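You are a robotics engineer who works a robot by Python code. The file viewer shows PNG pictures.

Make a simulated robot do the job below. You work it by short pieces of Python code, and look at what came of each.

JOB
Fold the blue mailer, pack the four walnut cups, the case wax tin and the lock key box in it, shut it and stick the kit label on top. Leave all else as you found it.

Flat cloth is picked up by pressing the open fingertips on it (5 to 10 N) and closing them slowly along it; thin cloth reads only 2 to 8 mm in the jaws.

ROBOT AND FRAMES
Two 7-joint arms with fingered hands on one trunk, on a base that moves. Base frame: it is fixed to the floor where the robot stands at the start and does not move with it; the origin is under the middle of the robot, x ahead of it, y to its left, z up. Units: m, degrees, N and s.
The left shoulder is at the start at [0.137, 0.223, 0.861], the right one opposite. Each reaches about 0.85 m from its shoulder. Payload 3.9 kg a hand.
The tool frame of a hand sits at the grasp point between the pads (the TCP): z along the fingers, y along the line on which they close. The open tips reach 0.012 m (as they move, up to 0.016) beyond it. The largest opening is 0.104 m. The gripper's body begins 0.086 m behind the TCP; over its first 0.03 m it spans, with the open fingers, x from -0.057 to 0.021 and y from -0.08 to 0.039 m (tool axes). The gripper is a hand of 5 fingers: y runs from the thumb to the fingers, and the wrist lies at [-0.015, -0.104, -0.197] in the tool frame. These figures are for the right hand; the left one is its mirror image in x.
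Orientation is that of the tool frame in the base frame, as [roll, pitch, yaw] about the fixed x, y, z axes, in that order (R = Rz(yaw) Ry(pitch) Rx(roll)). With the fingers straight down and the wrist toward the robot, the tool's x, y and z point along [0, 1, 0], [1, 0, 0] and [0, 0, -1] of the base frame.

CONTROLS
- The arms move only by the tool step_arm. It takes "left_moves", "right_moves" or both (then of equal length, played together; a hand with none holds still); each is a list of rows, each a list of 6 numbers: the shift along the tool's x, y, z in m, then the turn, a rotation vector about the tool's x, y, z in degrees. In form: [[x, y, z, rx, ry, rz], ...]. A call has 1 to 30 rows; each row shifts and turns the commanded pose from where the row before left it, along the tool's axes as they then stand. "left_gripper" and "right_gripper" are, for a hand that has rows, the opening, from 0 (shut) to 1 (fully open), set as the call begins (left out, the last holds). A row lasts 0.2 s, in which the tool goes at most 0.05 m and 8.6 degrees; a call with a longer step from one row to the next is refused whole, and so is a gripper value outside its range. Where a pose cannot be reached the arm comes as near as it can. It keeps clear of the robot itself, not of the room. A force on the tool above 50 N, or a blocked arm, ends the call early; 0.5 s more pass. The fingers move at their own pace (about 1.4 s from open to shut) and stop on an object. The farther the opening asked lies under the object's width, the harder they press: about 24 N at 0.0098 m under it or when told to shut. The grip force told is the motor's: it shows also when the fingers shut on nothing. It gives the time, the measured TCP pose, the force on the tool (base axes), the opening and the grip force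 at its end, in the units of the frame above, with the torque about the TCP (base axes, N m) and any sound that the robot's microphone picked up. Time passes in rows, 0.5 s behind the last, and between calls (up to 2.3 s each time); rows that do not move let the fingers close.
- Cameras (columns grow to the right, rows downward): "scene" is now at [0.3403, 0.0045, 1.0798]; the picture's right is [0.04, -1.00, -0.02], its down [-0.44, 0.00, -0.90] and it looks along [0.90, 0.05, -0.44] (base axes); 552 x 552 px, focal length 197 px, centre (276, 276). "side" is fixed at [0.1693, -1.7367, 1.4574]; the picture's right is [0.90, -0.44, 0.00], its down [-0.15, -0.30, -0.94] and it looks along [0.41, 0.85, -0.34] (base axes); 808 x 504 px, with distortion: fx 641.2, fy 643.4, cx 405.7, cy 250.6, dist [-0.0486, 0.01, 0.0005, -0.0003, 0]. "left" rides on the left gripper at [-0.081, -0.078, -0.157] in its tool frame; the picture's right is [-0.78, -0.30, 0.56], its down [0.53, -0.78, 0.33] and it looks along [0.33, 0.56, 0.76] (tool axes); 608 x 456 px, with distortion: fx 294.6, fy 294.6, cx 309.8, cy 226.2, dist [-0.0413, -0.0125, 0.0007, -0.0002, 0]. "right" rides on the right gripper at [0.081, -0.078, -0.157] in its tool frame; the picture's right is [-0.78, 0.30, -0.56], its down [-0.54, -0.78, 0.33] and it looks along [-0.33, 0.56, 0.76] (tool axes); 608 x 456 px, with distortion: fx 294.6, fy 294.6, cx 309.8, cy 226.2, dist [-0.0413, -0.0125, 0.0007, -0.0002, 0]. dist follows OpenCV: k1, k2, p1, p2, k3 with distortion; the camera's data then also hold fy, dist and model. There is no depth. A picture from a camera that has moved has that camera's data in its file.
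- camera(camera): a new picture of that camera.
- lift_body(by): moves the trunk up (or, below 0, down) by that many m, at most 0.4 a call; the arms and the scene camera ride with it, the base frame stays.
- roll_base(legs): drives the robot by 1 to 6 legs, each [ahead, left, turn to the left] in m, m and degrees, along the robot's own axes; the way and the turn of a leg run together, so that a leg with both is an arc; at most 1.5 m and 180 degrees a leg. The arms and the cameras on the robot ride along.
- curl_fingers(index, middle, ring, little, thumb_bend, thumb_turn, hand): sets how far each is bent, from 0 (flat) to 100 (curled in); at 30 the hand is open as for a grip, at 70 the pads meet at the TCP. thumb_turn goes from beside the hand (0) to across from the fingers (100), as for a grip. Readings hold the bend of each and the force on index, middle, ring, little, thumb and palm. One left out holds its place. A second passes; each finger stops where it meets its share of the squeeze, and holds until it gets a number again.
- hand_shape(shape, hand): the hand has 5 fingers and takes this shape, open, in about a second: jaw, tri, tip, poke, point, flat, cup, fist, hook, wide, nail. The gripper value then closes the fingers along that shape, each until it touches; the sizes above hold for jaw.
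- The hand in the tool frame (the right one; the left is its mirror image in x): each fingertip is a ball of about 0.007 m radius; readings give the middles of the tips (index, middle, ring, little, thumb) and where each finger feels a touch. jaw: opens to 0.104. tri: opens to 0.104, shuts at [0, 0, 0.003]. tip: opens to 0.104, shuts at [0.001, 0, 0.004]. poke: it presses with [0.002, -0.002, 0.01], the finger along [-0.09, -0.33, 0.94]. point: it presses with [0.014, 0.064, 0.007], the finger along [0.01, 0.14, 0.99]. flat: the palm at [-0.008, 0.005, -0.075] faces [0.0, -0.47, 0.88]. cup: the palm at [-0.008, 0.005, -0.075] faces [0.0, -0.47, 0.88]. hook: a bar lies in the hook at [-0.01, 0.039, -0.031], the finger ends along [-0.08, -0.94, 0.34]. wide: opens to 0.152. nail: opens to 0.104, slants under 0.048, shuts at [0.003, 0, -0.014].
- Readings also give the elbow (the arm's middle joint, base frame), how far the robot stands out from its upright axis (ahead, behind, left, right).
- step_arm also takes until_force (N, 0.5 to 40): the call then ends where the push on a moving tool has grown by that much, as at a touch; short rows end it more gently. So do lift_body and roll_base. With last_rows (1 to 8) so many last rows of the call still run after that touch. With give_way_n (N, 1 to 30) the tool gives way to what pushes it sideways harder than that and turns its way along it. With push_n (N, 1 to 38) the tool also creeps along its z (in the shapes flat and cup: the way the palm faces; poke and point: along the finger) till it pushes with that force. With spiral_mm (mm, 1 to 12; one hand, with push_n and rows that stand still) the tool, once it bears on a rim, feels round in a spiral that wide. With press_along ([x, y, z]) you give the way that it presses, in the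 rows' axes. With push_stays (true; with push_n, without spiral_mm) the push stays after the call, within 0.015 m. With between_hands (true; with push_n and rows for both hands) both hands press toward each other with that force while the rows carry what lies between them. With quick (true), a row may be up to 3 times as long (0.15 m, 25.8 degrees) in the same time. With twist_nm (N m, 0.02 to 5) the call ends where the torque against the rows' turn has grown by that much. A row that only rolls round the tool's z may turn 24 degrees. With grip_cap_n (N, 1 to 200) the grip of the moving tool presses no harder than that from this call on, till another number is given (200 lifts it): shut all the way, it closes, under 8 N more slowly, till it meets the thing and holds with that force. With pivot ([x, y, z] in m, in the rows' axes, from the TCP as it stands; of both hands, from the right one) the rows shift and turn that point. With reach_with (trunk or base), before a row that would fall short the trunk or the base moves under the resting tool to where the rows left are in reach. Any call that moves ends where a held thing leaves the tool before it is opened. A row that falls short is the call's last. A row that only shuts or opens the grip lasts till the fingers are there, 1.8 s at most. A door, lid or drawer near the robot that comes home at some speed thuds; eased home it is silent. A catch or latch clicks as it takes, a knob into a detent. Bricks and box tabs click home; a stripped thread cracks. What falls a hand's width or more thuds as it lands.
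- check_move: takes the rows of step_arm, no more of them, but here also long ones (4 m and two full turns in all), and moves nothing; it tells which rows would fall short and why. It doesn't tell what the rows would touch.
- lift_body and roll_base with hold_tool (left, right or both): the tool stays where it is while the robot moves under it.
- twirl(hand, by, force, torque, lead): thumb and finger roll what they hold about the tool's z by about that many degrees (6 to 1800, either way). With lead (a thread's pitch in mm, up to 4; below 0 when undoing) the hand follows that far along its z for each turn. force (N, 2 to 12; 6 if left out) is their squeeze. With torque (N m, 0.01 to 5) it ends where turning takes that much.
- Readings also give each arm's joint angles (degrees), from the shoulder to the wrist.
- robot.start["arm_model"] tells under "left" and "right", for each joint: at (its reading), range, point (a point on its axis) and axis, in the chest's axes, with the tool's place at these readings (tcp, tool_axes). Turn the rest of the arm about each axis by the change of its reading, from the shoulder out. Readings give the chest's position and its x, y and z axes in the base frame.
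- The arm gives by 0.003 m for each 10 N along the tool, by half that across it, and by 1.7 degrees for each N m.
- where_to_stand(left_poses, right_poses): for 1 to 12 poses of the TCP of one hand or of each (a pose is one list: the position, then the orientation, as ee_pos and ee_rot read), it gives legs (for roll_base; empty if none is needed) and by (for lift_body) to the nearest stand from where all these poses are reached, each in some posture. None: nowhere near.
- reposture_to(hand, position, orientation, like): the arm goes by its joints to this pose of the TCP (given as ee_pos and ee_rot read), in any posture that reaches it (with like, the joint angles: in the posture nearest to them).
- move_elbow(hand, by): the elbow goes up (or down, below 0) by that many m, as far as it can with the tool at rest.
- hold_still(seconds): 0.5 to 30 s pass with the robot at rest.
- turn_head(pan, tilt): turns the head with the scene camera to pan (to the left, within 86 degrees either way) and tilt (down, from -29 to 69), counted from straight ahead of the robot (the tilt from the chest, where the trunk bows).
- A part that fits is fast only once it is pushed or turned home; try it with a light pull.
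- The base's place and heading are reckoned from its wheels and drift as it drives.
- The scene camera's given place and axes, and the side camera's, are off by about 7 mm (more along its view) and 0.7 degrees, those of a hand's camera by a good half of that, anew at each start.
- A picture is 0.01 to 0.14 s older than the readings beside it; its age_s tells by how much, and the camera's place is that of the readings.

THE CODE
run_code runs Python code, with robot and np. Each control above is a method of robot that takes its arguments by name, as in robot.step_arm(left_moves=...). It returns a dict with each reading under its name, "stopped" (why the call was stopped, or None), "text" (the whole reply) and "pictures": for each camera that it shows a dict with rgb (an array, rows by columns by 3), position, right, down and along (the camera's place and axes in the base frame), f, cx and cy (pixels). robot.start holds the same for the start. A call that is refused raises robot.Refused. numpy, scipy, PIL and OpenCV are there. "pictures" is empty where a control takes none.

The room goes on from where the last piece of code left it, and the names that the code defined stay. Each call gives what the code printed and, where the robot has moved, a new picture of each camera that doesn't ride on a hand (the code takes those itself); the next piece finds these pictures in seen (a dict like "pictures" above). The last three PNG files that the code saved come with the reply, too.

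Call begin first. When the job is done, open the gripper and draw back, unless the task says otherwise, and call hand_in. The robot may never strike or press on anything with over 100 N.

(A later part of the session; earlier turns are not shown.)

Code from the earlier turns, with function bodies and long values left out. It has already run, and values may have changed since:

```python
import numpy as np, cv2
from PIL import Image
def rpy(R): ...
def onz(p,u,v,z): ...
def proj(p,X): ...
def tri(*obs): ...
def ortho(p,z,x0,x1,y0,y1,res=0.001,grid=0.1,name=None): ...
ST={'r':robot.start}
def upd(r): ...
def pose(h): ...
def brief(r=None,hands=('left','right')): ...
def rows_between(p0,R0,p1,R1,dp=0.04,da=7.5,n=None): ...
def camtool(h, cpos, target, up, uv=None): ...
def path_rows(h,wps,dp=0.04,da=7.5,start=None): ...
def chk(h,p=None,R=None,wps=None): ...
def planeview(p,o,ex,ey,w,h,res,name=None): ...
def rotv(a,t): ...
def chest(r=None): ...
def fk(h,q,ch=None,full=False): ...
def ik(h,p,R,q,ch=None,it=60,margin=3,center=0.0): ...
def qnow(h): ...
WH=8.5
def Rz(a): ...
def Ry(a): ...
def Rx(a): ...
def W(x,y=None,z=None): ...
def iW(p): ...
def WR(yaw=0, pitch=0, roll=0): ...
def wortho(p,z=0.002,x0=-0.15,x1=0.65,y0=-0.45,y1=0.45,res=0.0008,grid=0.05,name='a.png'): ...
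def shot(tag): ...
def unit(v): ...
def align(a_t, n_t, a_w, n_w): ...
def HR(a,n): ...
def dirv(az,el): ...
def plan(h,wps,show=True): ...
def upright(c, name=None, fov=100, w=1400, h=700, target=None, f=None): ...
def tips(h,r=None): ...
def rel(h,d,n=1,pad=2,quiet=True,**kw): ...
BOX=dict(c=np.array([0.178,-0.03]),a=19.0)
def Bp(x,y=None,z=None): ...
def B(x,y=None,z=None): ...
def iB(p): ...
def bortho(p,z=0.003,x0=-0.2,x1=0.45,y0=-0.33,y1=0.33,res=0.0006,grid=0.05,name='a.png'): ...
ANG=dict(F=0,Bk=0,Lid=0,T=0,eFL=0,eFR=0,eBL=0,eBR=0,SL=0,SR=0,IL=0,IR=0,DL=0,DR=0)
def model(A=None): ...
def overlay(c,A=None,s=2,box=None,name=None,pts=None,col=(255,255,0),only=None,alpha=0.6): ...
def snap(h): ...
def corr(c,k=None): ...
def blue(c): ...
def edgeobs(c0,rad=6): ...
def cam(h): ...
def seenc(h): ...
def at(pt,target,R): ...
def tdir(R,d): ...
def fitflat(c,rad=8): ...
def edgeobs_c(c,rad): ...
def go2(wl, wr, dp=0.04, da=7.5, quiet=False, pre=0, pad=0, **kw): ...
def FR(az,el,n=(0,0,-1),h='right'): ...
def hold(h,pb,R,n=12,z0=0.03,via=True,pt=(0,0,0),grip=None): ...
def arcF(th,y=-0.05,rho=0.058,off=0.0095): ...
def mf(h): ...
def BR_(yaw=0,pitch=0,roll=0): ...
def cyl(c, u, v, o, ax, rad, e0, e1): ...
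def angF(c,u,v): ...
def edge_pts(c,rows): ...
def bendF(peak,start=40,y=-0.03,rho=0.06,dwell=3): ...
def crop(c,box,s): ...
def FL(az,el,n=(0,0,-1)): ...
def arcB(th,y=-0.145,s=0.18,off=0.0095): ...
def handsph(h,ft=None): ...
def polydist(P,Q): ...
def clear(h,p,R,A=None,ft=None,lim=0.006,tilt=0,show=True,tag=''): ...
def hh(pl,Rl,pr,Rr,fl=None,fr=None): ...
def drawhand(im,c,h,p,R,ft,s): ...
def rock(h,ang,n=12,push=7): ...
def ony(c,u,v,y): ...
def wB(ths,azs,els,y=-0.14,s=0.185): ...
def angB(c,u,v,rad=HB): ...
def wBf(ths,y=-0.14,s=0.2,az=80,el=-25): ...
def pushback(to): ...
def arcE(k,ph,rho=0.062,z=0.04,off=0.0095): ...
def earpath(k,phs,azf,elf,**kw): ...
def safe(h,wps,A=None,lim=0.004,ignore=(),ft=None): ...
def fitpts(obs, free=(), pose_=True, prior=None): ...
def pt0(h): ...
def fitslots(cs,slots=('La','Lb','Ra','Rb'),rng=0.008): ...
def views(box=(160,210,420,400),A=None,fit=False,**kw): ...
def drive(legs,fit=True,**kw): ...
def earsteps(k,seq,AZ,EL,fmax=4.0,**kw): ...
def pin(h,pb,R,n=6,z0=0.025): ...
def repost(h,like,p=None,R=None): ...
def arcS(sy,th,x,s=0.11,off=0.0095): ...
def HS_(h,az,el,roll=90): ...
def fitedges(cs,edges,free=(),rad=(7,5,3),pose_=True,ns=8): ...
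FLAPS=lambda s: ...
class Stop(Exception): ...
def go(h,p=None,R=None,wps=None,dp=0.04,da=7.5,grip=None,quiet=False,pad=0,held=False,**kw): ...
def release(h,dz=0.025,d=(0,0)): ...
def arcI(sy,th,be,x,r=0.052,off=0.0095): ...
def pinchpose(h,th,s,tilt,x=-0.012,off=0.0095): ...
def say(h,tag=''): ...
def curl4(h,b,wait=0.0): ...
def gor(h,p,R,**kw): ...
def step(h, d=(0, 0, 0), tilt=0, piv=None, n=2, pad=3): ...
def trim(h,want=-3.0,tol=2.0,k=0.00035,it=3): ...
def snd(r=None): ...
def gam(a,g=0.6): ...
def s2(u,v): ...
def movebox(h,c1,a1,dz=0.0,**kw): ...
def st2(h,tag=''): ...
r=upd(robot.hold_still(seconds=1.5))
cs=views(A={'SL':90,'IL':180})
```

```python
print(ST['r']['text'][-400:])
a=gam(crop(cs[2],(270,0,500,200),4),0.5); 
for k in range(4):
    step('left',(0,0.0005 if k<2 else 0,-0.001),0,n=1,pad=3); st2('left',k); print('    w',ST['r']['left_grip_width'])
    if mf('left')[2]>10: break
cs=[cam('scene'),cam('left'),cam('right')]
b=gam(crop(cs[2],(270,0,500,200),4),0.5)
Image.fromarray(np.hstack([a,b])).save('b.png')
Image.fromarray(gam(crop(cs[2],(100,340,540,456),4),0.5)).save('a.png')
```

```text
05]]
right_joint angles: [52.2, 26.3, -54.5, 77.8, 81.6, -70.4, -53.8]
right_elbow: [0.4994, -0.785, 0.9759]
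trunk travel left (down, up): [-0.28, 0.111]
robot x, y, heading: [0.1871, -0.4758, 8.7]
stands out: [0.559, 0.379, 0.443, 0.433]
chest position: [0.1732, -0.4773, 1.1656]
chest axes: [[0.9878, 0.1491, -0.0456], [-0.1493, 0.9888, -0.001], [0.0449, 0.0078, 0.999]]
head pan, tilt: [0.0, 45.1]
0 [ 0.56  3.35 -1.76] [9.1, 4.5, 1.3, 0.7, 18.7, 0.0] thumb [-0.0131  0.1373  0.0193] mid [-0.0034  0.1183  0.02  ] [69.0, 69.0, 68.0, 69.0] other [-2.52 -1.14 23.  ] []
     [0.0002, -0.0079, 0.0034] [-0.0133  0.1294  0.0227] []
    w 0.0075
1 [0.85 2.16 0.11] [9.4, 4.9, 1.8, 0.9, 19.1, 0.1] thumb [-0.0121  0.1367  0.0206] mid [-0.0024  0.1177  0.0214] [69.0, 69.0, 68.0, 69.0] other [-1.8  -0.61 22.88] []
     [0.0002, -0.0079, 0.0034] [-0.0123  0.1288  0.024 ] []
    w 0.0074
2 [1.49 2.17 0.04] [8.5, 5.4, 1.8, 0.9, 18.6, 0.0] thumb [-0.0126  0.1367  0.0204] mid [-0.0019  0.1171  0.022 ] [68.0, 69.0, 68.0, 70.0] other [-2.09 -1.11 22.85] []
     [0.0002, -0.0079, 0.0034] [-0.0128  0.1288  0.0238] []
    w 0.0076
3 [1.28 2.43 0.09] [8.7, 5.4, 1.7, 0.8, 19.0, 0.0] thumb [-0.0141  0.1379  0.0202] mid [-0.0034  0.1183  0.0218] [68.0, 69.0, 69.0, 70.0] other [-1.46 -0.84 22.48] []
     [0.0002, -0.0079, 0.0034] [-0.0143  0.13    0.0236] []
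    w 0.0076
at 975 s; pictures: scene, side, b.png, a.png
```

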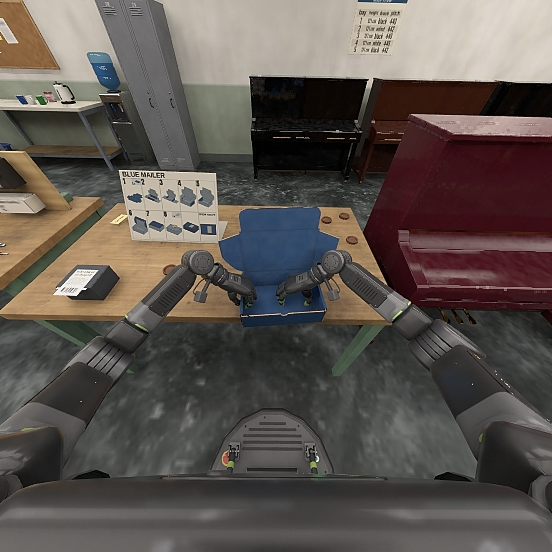

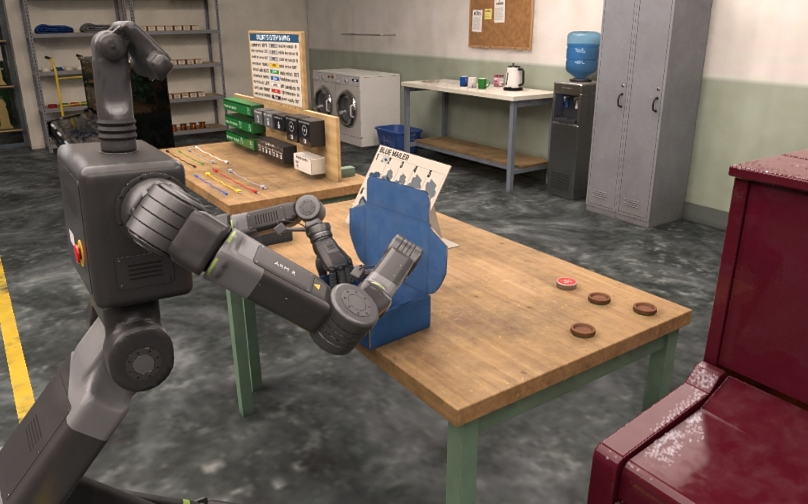

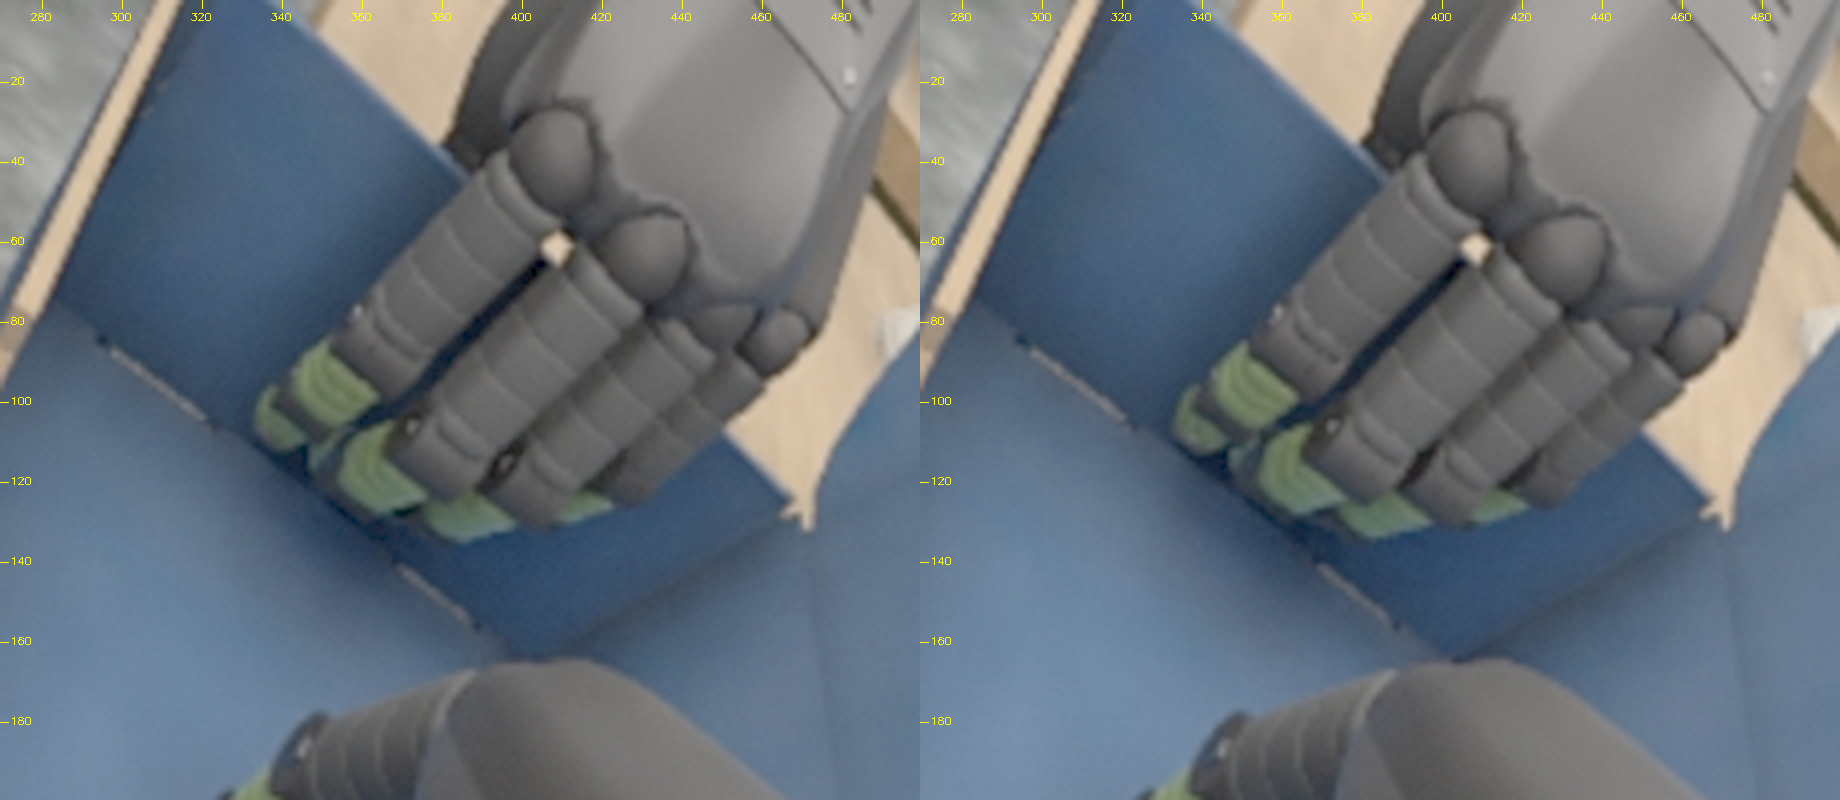

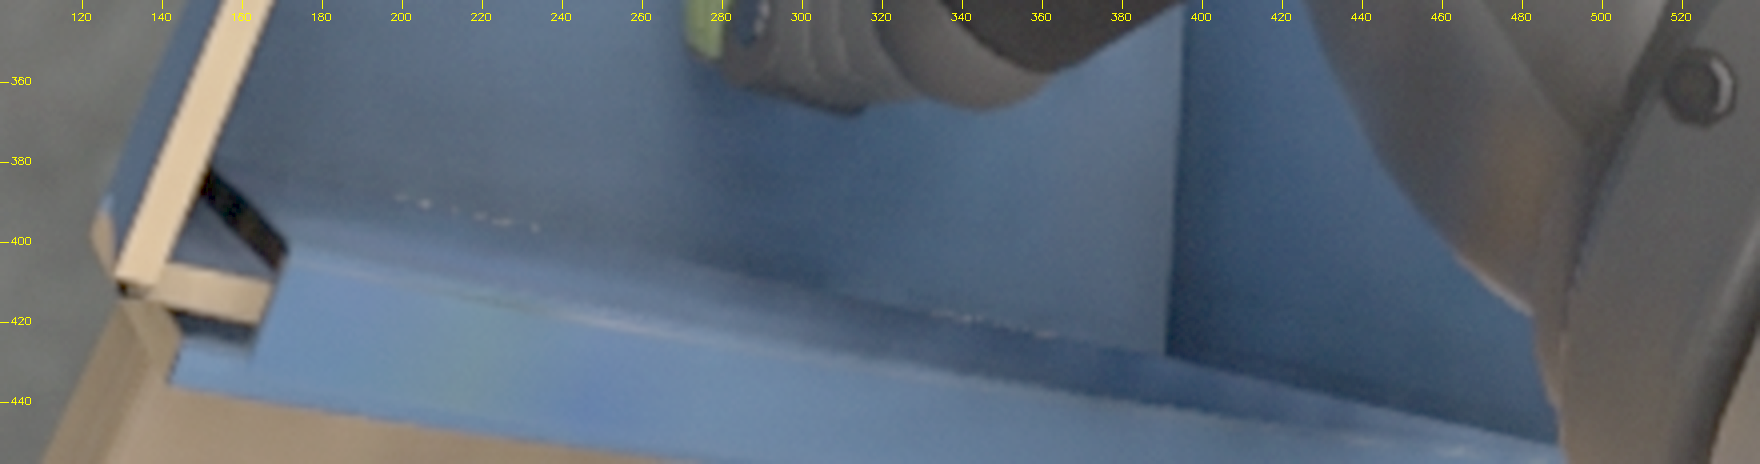

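```python
print(ST['r']['left_fingertips'])
for k in range(5):
    step('left',(0,0,-0.0015),0,n=1,pad=3); st2('left',k); print('    w',ST['r']['left_grip_width'])
    if mf('left')[2]>7 or snd(): break
if not snd():
  for k in range(5):
    step('left',(0,0.0015,0),0,n=1,pad=3); st2('left',('out',k)); print('    w',ST['r']['left_grip_width'])
    if mf('left')[1]<-7 or snd(): break
cs=[cam('scene'),cam('left'),cam('right')]
b=gam(crop(cs[2],(270,0,500,200),4),0.5)
Image.fromarray(np.hstack([a,b])).save('b.png')
```

```text
[[-0.0059, 0.0096, 0.0036], [0.0109, 0.0117, 0.0018], [0.0274, 0.0115, -0.0011], [0.0421, 0.0103, -0.0135], [0.0002, -0.0079, 0.0034]]
0 [0.87 2.92 3.27] [8.7, 5.8, 2.0, 0.9, 20.4, 0.0] thumb [-0.0142  0.1378  0.0199] mid [-0.0041  0.1196  0.0222] [69.0, 70.0, 69.0, 69.0] other [-1.11 -0.88 22.13] []
     [0.0002, -0.0079, 0.0034] [-0.0144  0.1299  0.0233] []
    w 0.0076
1 [0.58 2.94 4.96] [8.8, 5.9, 2.0, 1.0, 21.1, 0.0] thumb [-0.0142  0.1377  0.0198] mid [-0.0031  0.1196  0.0221] [69.0, 70.0, 69.0, 69.0] other [-0.98 -0.97 22.24] []
     [0.0002, -0.0079, 0.0034] [-0.0144  0.1298  0.0232] []
    w 0.0076
2 [0.49 3.18 6.78] [9.4, 5.5, 2.8, 0.9, 22.0, 0.0] thumb [-0.0146  0.1389  0.0194] mid [-0.0028  0.1198  0.0209] [69.0, 70.0, 69.0, 70.0] other [-1.05 -0.58 22.15] []
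     [-0.0004, -0.009, 0.0026] [-0.0142  0.1299  0.022 ] []
    w 0.0079
3 [0.08 3.79 8.58] [9.3, 5.6, 2.8, 0.9, 22.3, 0.1] thumb [-0.0145  0.1388  0.0193] mid [-0.0028  0.1197  0.0208] [69.0, 70.0, 70.0, 70.0] other [-0.53 -1.2  21.72] []
     [-0.0004, -0.009, 0.0026] [-0.0141  0.1298  0.0219] []
    w 0.008
('out', 0) [0.27 1.12 8.37] [9.3, 6.4, 3.0, 1.2, 21.5, 0.0] thumb [-0.0143  0.1377  0.0188] mid [-0.0028  0.12    0.0208] [69.0, 70.0, 69.0, 70.0] other [-0.76 -0.02 21.28] []
     [-0.0002, -0.0076, 0.003] [-0.0142  0.1301  0.0218] []
    w 0.0081
('out', 1) [ 1.02 -0.32  7.77] [9.2, 7.0, 3.4, 1.8, 20.5, 0.0] thumb [-0.0134  0.1382  0.0211] mid [-0.0018  0.1202  0.0218] [68.0, 70.0, 69.0, 70.0] other [-0.68 -0.03 21.85] []
     [-0.0003, -0.0078, 0.0017] [-0.0132  0.1304  0.0228] []
    w 0.0082
('out', 2) [ 0.93 -2.63  7.56] [9.7, 7.1, 3.5, 2.1, 19.7, 0.0] thumb [-0.0135  0.1384  0.0211] mid [-0.0031  0.1193  0.0212] [68.0, 70.0, 69.0, 70.0] other [-1.09  0.04 21.71] []
     [-0.0003, -0.0078, 0.0017] [-0.0132  0.1306  0.0229] []
    w 0.0082
('out', 3) [ 1.73 -5.09  7.13] [9.9, 8.3, 3.6, 2.4, 18.9, 0.1] thumb [-0.0137  0.1388  0.021 ] mid [-0.0033  0.1197  0.0211] [68.0, 69.0, 69.0, 69.0] other [-1.18  0.78 22.21] []
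     [-0.0003, -0.0078, 0.0017] [-0.0134  0.131   0.0228] []
    w 0.0082
('out', 4) [ 1.91 -6.45  6.95] [10.0, 8.9, 3.8, 2.6, 18.5, 0.0] thumb [-0.0132  0.1385  0.0218] mid [-0.0029  0.1193  0.0219] [68.0, 69.0, 69.0, 69.0] other [-1.17  0.62 21.96] []
     [-0.0003, -0.0078, 0.0017] [-0.013   0.1307  0.0236] []
    w 0.0082
at 984 s; pictures: scene, side, b.png
```

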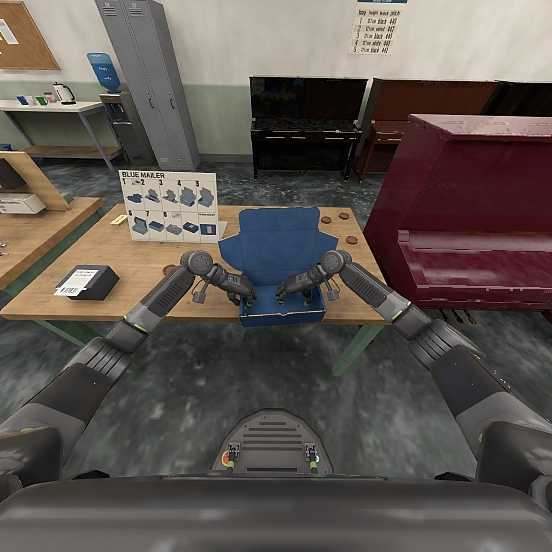

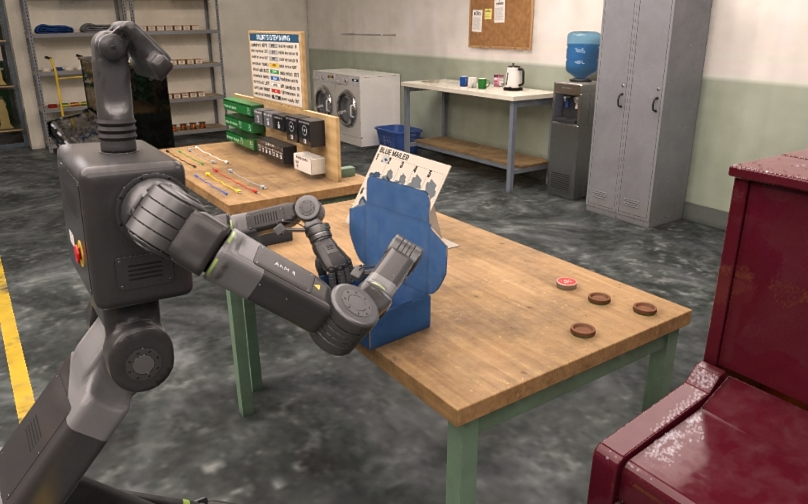

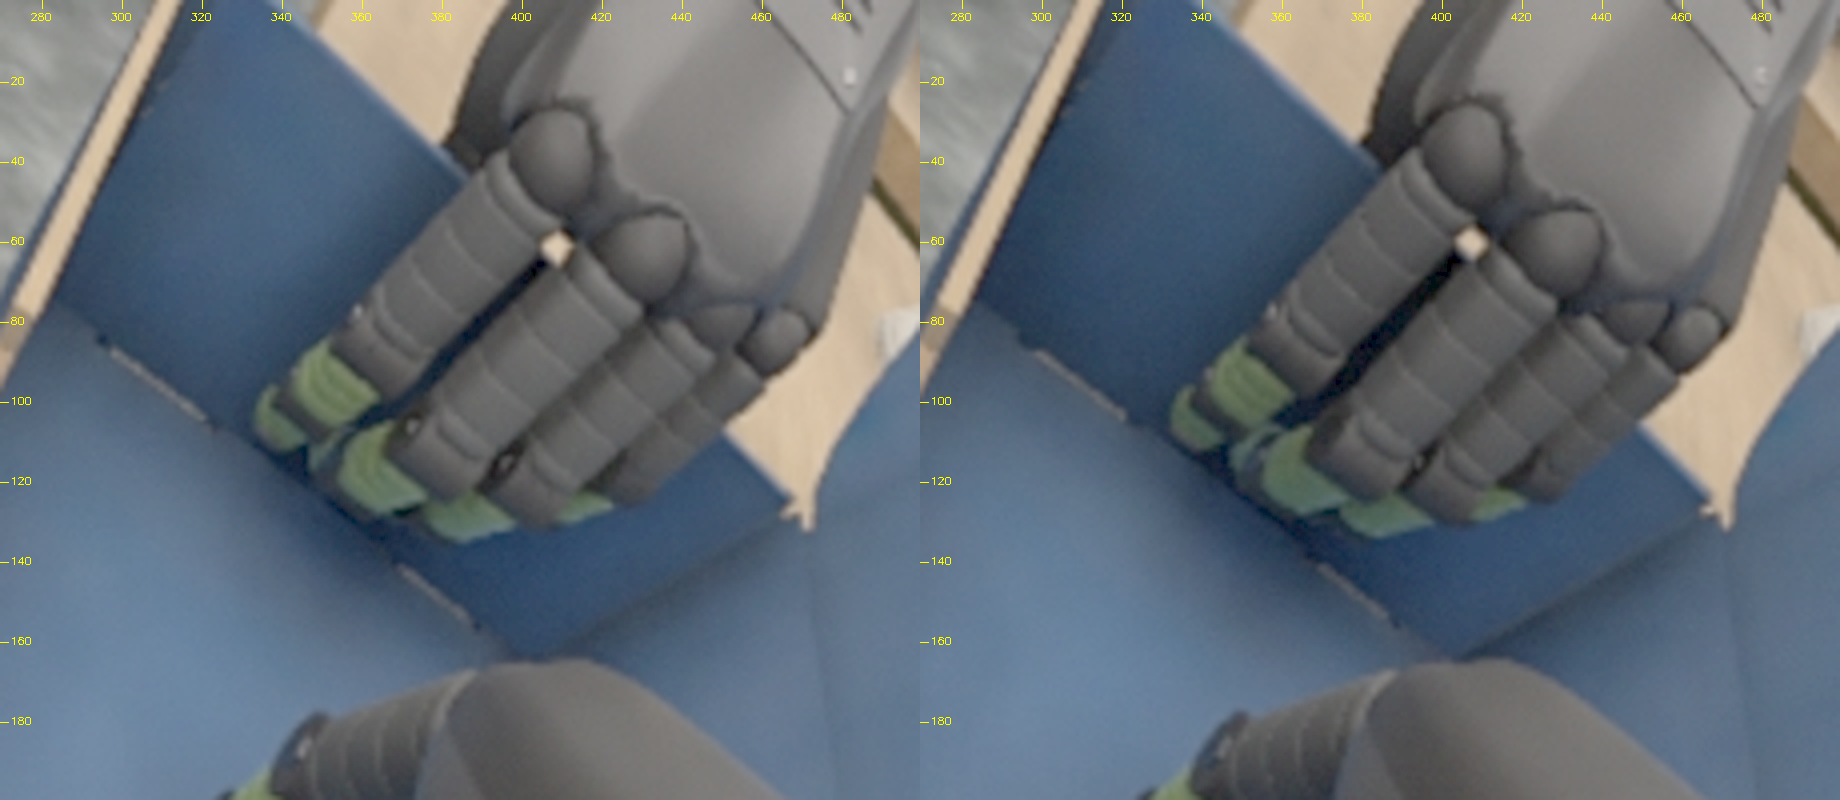

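```python
step('left',(0,-0.004,0.005),0,n=2,pad=2); st2('left')
r=upd(robot.step_arm(left_moves=[[0.0]*6]*6,left_gripper=0.4)); st2('left','open')
cs=[cam('scene'),cam('left'),cam('right')]
go('left',pose('left')[0]+[0,0,0.12],pose('left')[1],dp=0.02,quiet=True); print(snd())
cs2=views(A={'SL':90,'IL':180})
a=gam(crop(cs2[2],(270,0,500,200),4),0.5); b=gam(crop(cs2[1],(260,60,490,260),4),0.5)
Image.fromarray(np.hstack([a,b])).save('c.png')
```

```text
[ 2.42 -4.08 -0.16] [8.7, 8.5, 2.6, 1.9, 18.4, 0.0] thumb [-0.0134  0.1383  0.0223] mid [-0.0031  0.1192  0.0222] [68.0, 70.0, 69.0, 69.0] other [-2.48 -0.33 22.52] []
     [-0.0003, -0.0078, 0.0017] [-0.0131  0.1305  0.024 ] []
open [ 0.34 -0.11  0.14] [0.1, 0.0, 0.0, 0.0, 0.0, 0.0] thumb [-0.0136  0.1599  0.0178] mid [-0.0023  0.1024  0.0179] [54.0, 54.0, 54.0, 54.0] other [-1.58 -0.63 22.35] ['heard: click, click']
     [-0.0006, -0.0287, 0.0034] [-0.0131  0.1312  0.0213] ['heard: click, click']
[]
at 990 s; pictures: scene, side, a.png, b.png, c.png
```

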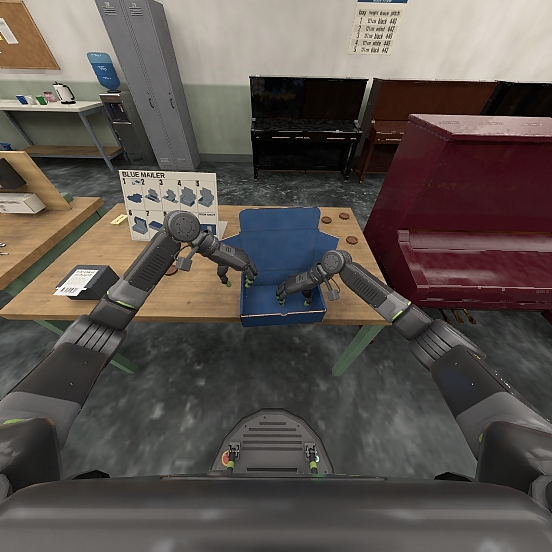

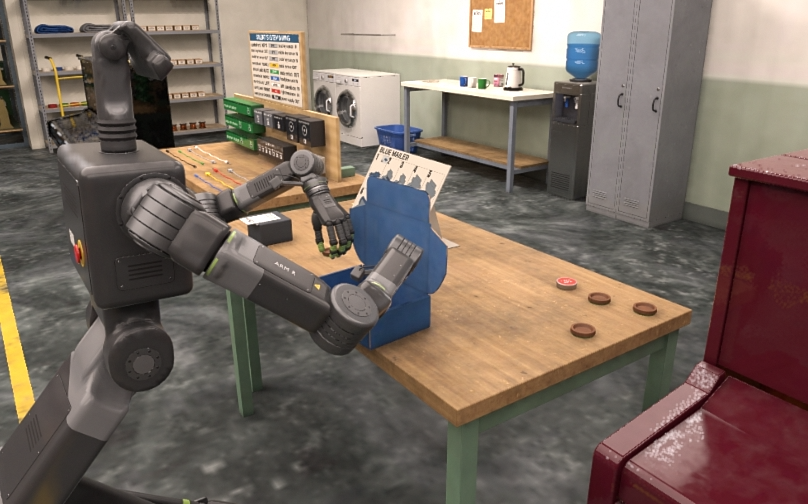

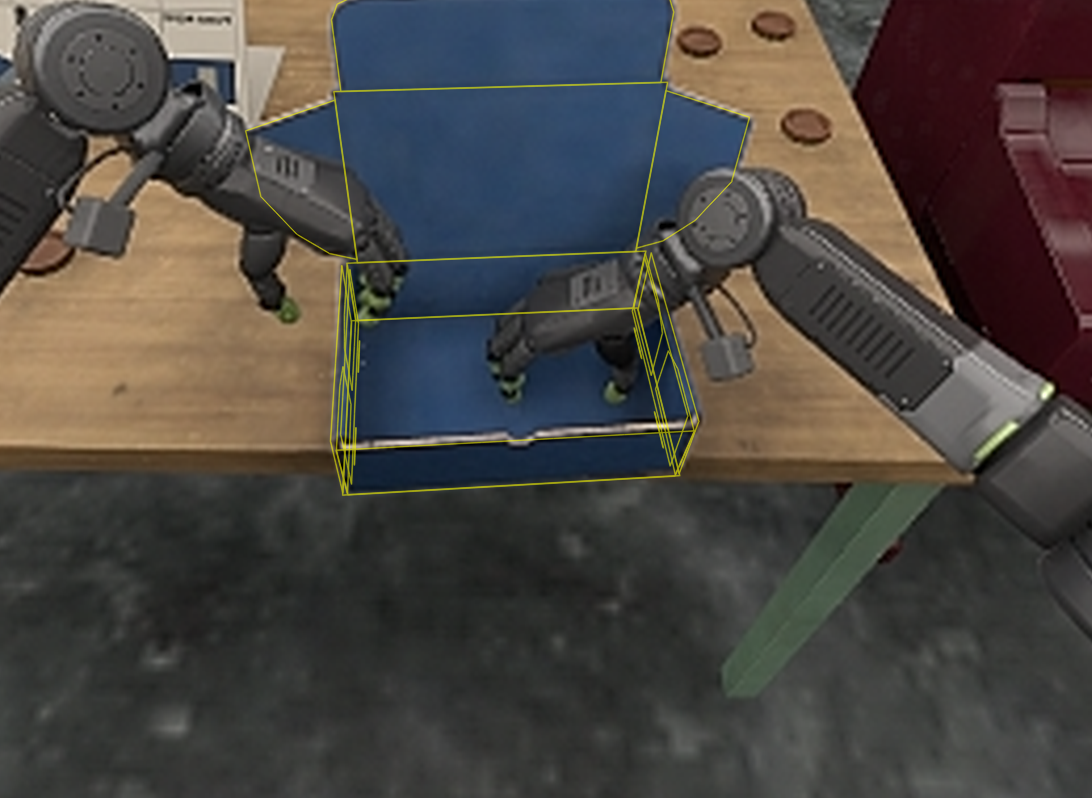

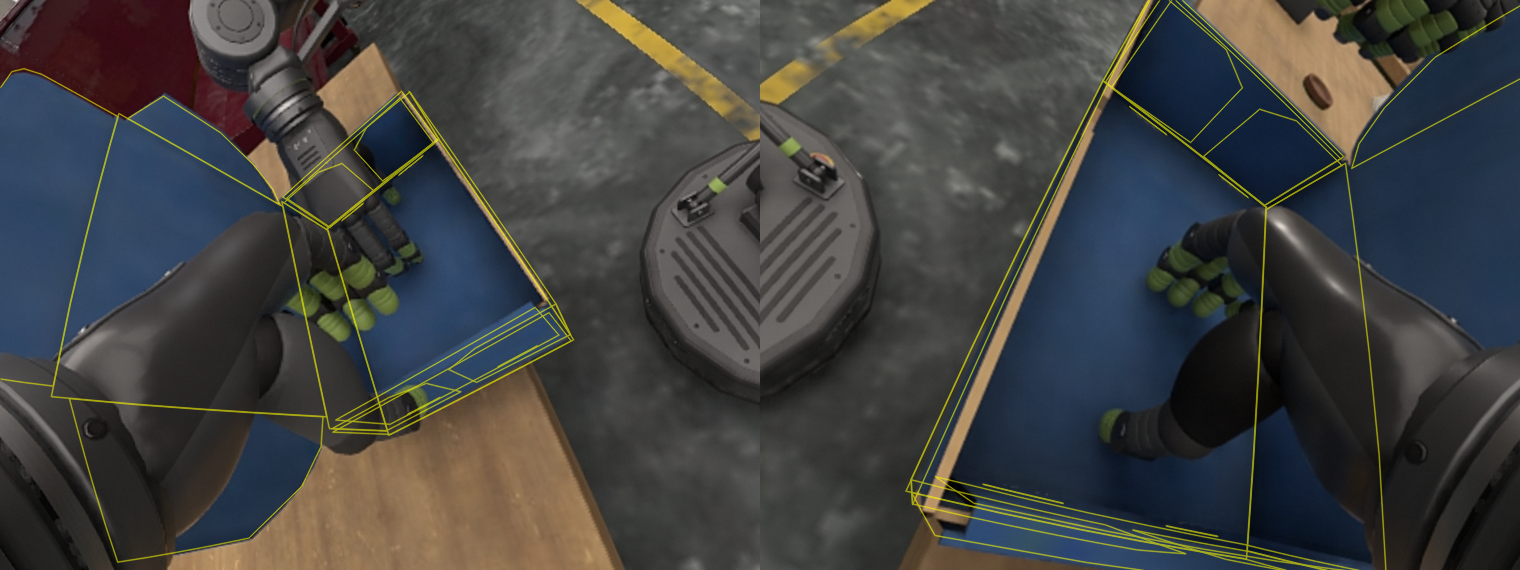

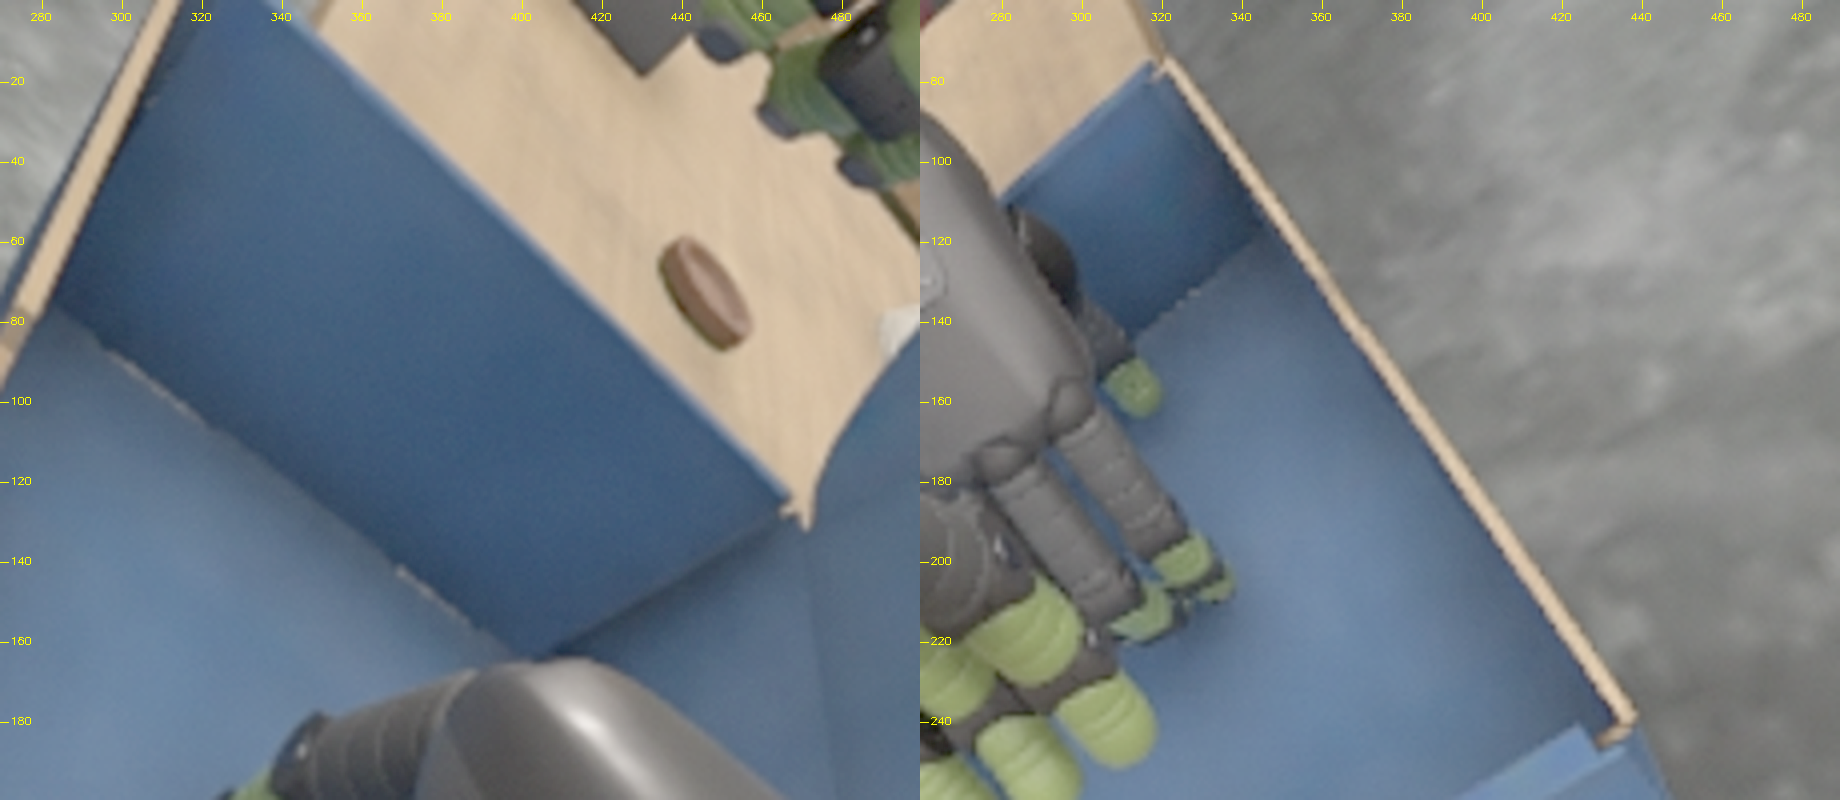

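```python
ANG.update(SL=90,IL=180,F=88)
release('right',0.03)
gor('right',B(-0.015,-0.06,0.135),BR_(88),quiet=True,grip=0.45)
Rl,Rr=BR_(-92),BR_(92)
go2([(B(-0.015,0.13,0.13),Rl),(B(-0.015,0.13,0.045),Rl)],[(B(-0.015,-0.13,0.13),Rr),(B(-0.015,-0.13,0.045),Rr)],dp=0.02,quiet=True); print(snd(),mf('left'),mf('right'))
r=upd(robot.step_arm(left_moves=[[0.0]*6]*8,right_moves=[[0.0]*6]*8,left_gripper=0.04,right_gripper=0.04,grip_cap_n=8)); brief()
def movebox2(c1,a1):
    w={}
    for h in ('left','right'):
        p,R=pose(h); da=a1-BOX['a']; q1=np.r_[c1,0]+Rz(da)@(iW(p)-np.r_[BOX['c'],0]); w[h]=[(W(q1),Rz(da)@R)]
        t=robot.check_move(**{h+'_moves':path_rows(h,w[h],0.15,25)})['text'].split('\n')[0]; print(h,t)
        if 'every' not in t: return
    r=go2(w['left'],w['right'],dp=0.008,da=2,pad=2); BOX.update(c=np.array(c1,float),a=a1)
movebox2((0.12,0.05),0.0)
cs=views(box=(150,170,410,360))
```

```text
[] [-0.25  0.34 -0.6 ] [-0.18  0.13  1.  ]
t=998.8 stopped=None
 L p=[0.6451, -0.2999, 0.8255] rot=[-179.7, -0.1, 10.8] F=[0.0, -0.6, 0.0] w=0.0066 gf=6.4 ff=[2.6, 0.9, 1.7, 0.4, 5.4, 0.0]
 R p=[0.7036, -0.5511, 0.8244] rot=[-179.9, 0.0, -165.2] F=[-0.8, -0.2, -0.1] w=0.0072 gf=7.8 ff=[3.0, 1.0, 0.7, 1.8, 6.3, 0.0]
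  left joints allow a turn about the tool's z of: [130.0, -140.0] | right joints allow a turn about the tool's z of: [210.0, -120.0]
left every row is in reach
right every row is in reach
t=1002.5 stopped=None
 L p=[0.7088, -0.2138, 0.8264] rot=[180.0, 0.1, 6.3] F=[0.3, -0.8, -0.1] w=0.0057 gf=4.1 ff=[2.3, 1.3, 2.1, 0.0, 4.2, 0.0]
 R p=[0.7473, -0.47, 0.8242] rot=[-179.9, 0.1, -169.5] F=[-0.6, 1.7, -0.3] w=0.0074 gf=7.6 ff=[3.5, 1.3, 1.3, 1.3, 6.1, 0.0]
  left joints allow a turn about the tool's z of: [40.0, -200.0] | right joints allow a turn about the tool's z of: [160.0, -40.0]
at 1003 s; pictures: scene, side, a.png, b.png
```

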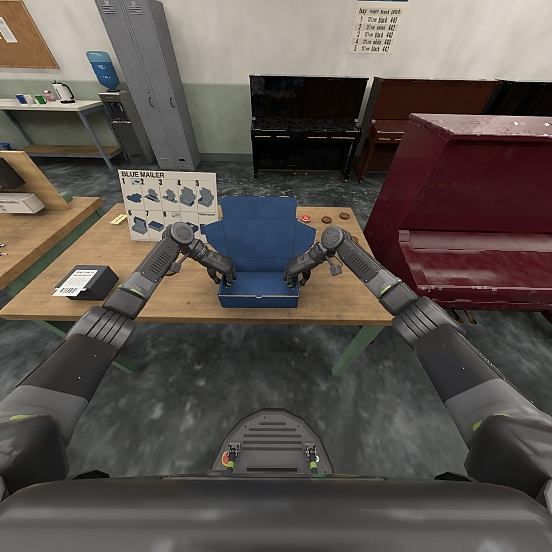

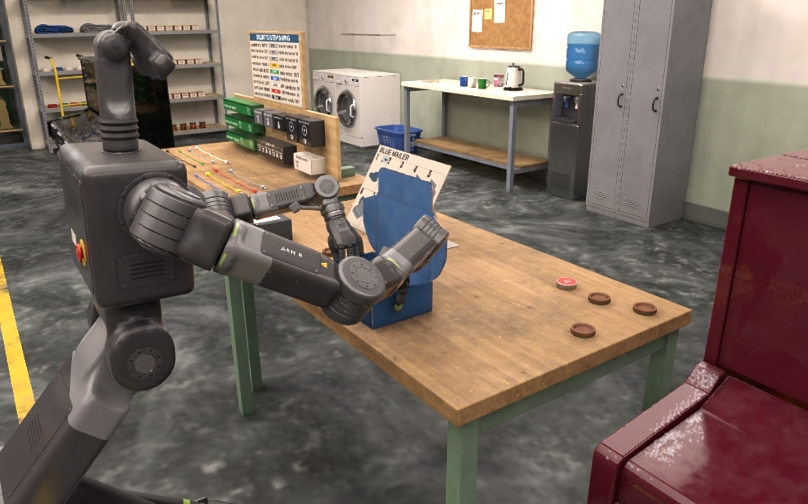

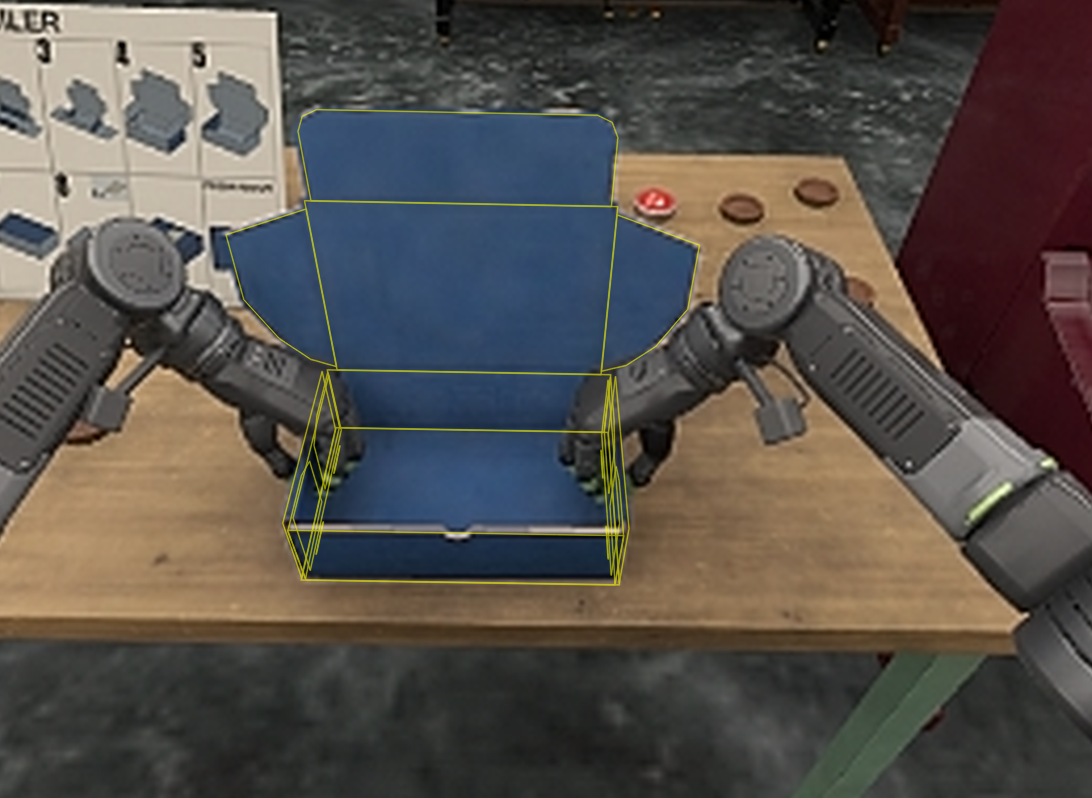

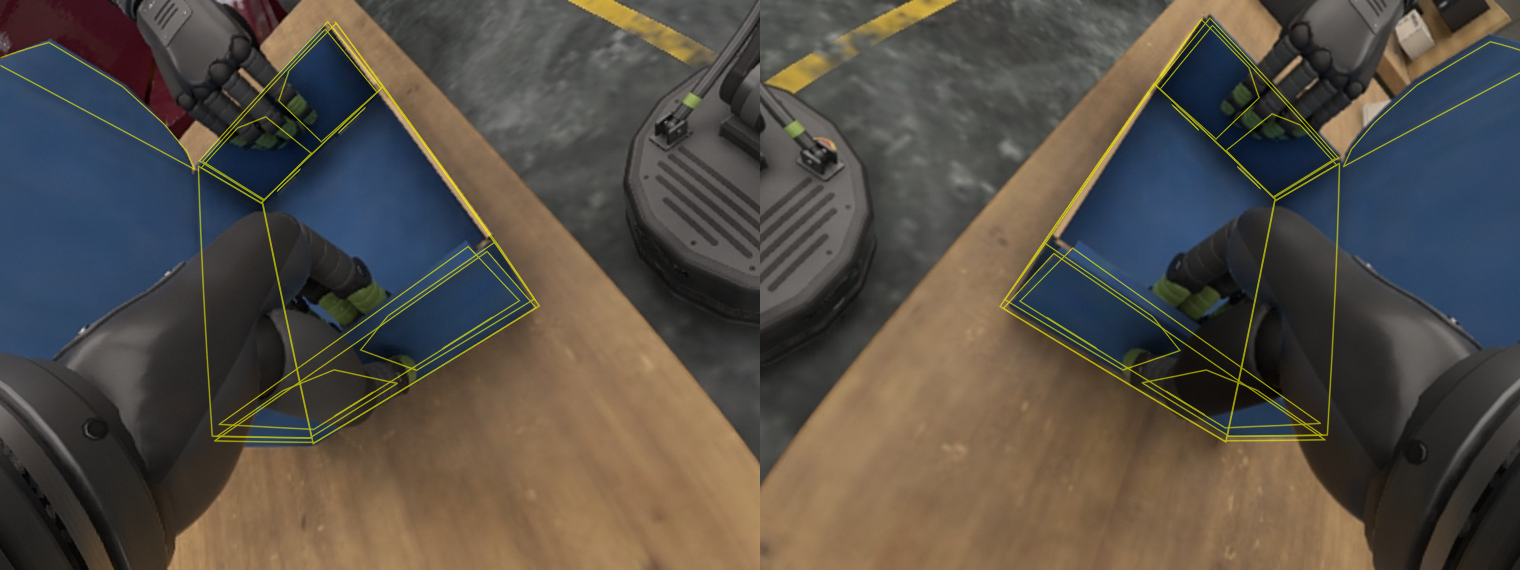

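```python
r=upd(robot.step_arm(left_moves=[[0.0]*6]*5,right_moves=[[0.0]*6]*5,left_gripper=0.45,right_gripper=0.45,grip_cap_n=200))
go2([(B(-0.02,0.13,0.13),None),(W(-0.0,0.30,0.19),WR(-35,10))],[(B(-0.02,-0.13,0.13),None),(W(-0.0,-0.26,0.19),WR(35,10))],dp=0.03,quiet=True); print(snd(),qnow('left'),qnow('right'))
ED=[('F',0,3),('SL',0,3),('SR',0,3),('SL',0,1),('SR',0,1),('T',0,1),('T',6,7),('T',3,4),('DR',3,4),('DL',3,4),('DR',4,5),('DL',4,5),('DR',2,3),('DL',2,3)]
cs=[cam('scene'),cam('left'),cam('right')]
fitedges(cs,ED,free=('Lid',),rad=(6,4,3))
cs=views(box=(150,170,410,360))
Image.fromarray(crop(cs[0],(0,150,420,340),3.5)).save('c.png')
for nm,P in dict(cup1=(0.21,0.43),cup2=(0.435,-0.38),cup3=(0.61,-0.28),cup4=(0.655,-0.385),tin=(0.615,-0.165),key=(0.60,0.83),label=(0.10,0.67)).items():
    for h in ('left','right'):
        if (h=='left')!=(P[1]>0): continue
        r=robot.where_to_stand(**{h+'_poses':[list(map(float,W(P[0],P[1],0.012)))+list(map(float,rpy(WR(0))))]}); print(nm,h,r['text'].replace('\n',' | '))
```

```text
[] [ 21.1  61.5  -4.6 118.1  75.6 -68.9  -5. ] [ 38.7  69.9 -30.5 121.5  74.2 -57.8   7. ]
edges {'c': array([0.1251, 0.0522]), 'a': 0.383070849892341} {'Lid': 0.3} 150 0.69
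cup1 left legs: [] | by: -0.2
cup2 right legs: [[0.3, -0.075, 0.0]] | by: 0.0
cup3 right legs: [[0.3, -0.075, 0.0], [0.0, 0.0, 30.0]] | by: -0.1
cup4 right legs: [[0.3, -0.15, 0.0], [0.0, 0.0, 60.0]] | by: -0.1
tin right legs: [[0.3, 0.0, 0.0], [0.0, 0.0, 30.0]] | by: -0.1
key left legs: [[0.375, 0.525, 0.0], [0.0, 0.0, -30.0]] | by: 0.0
label left legs: [[0.075, 0.075, 0.0]] | by: -0.1
at 1008 s; pictures: scene, side, a.png, b.png, c.png
```

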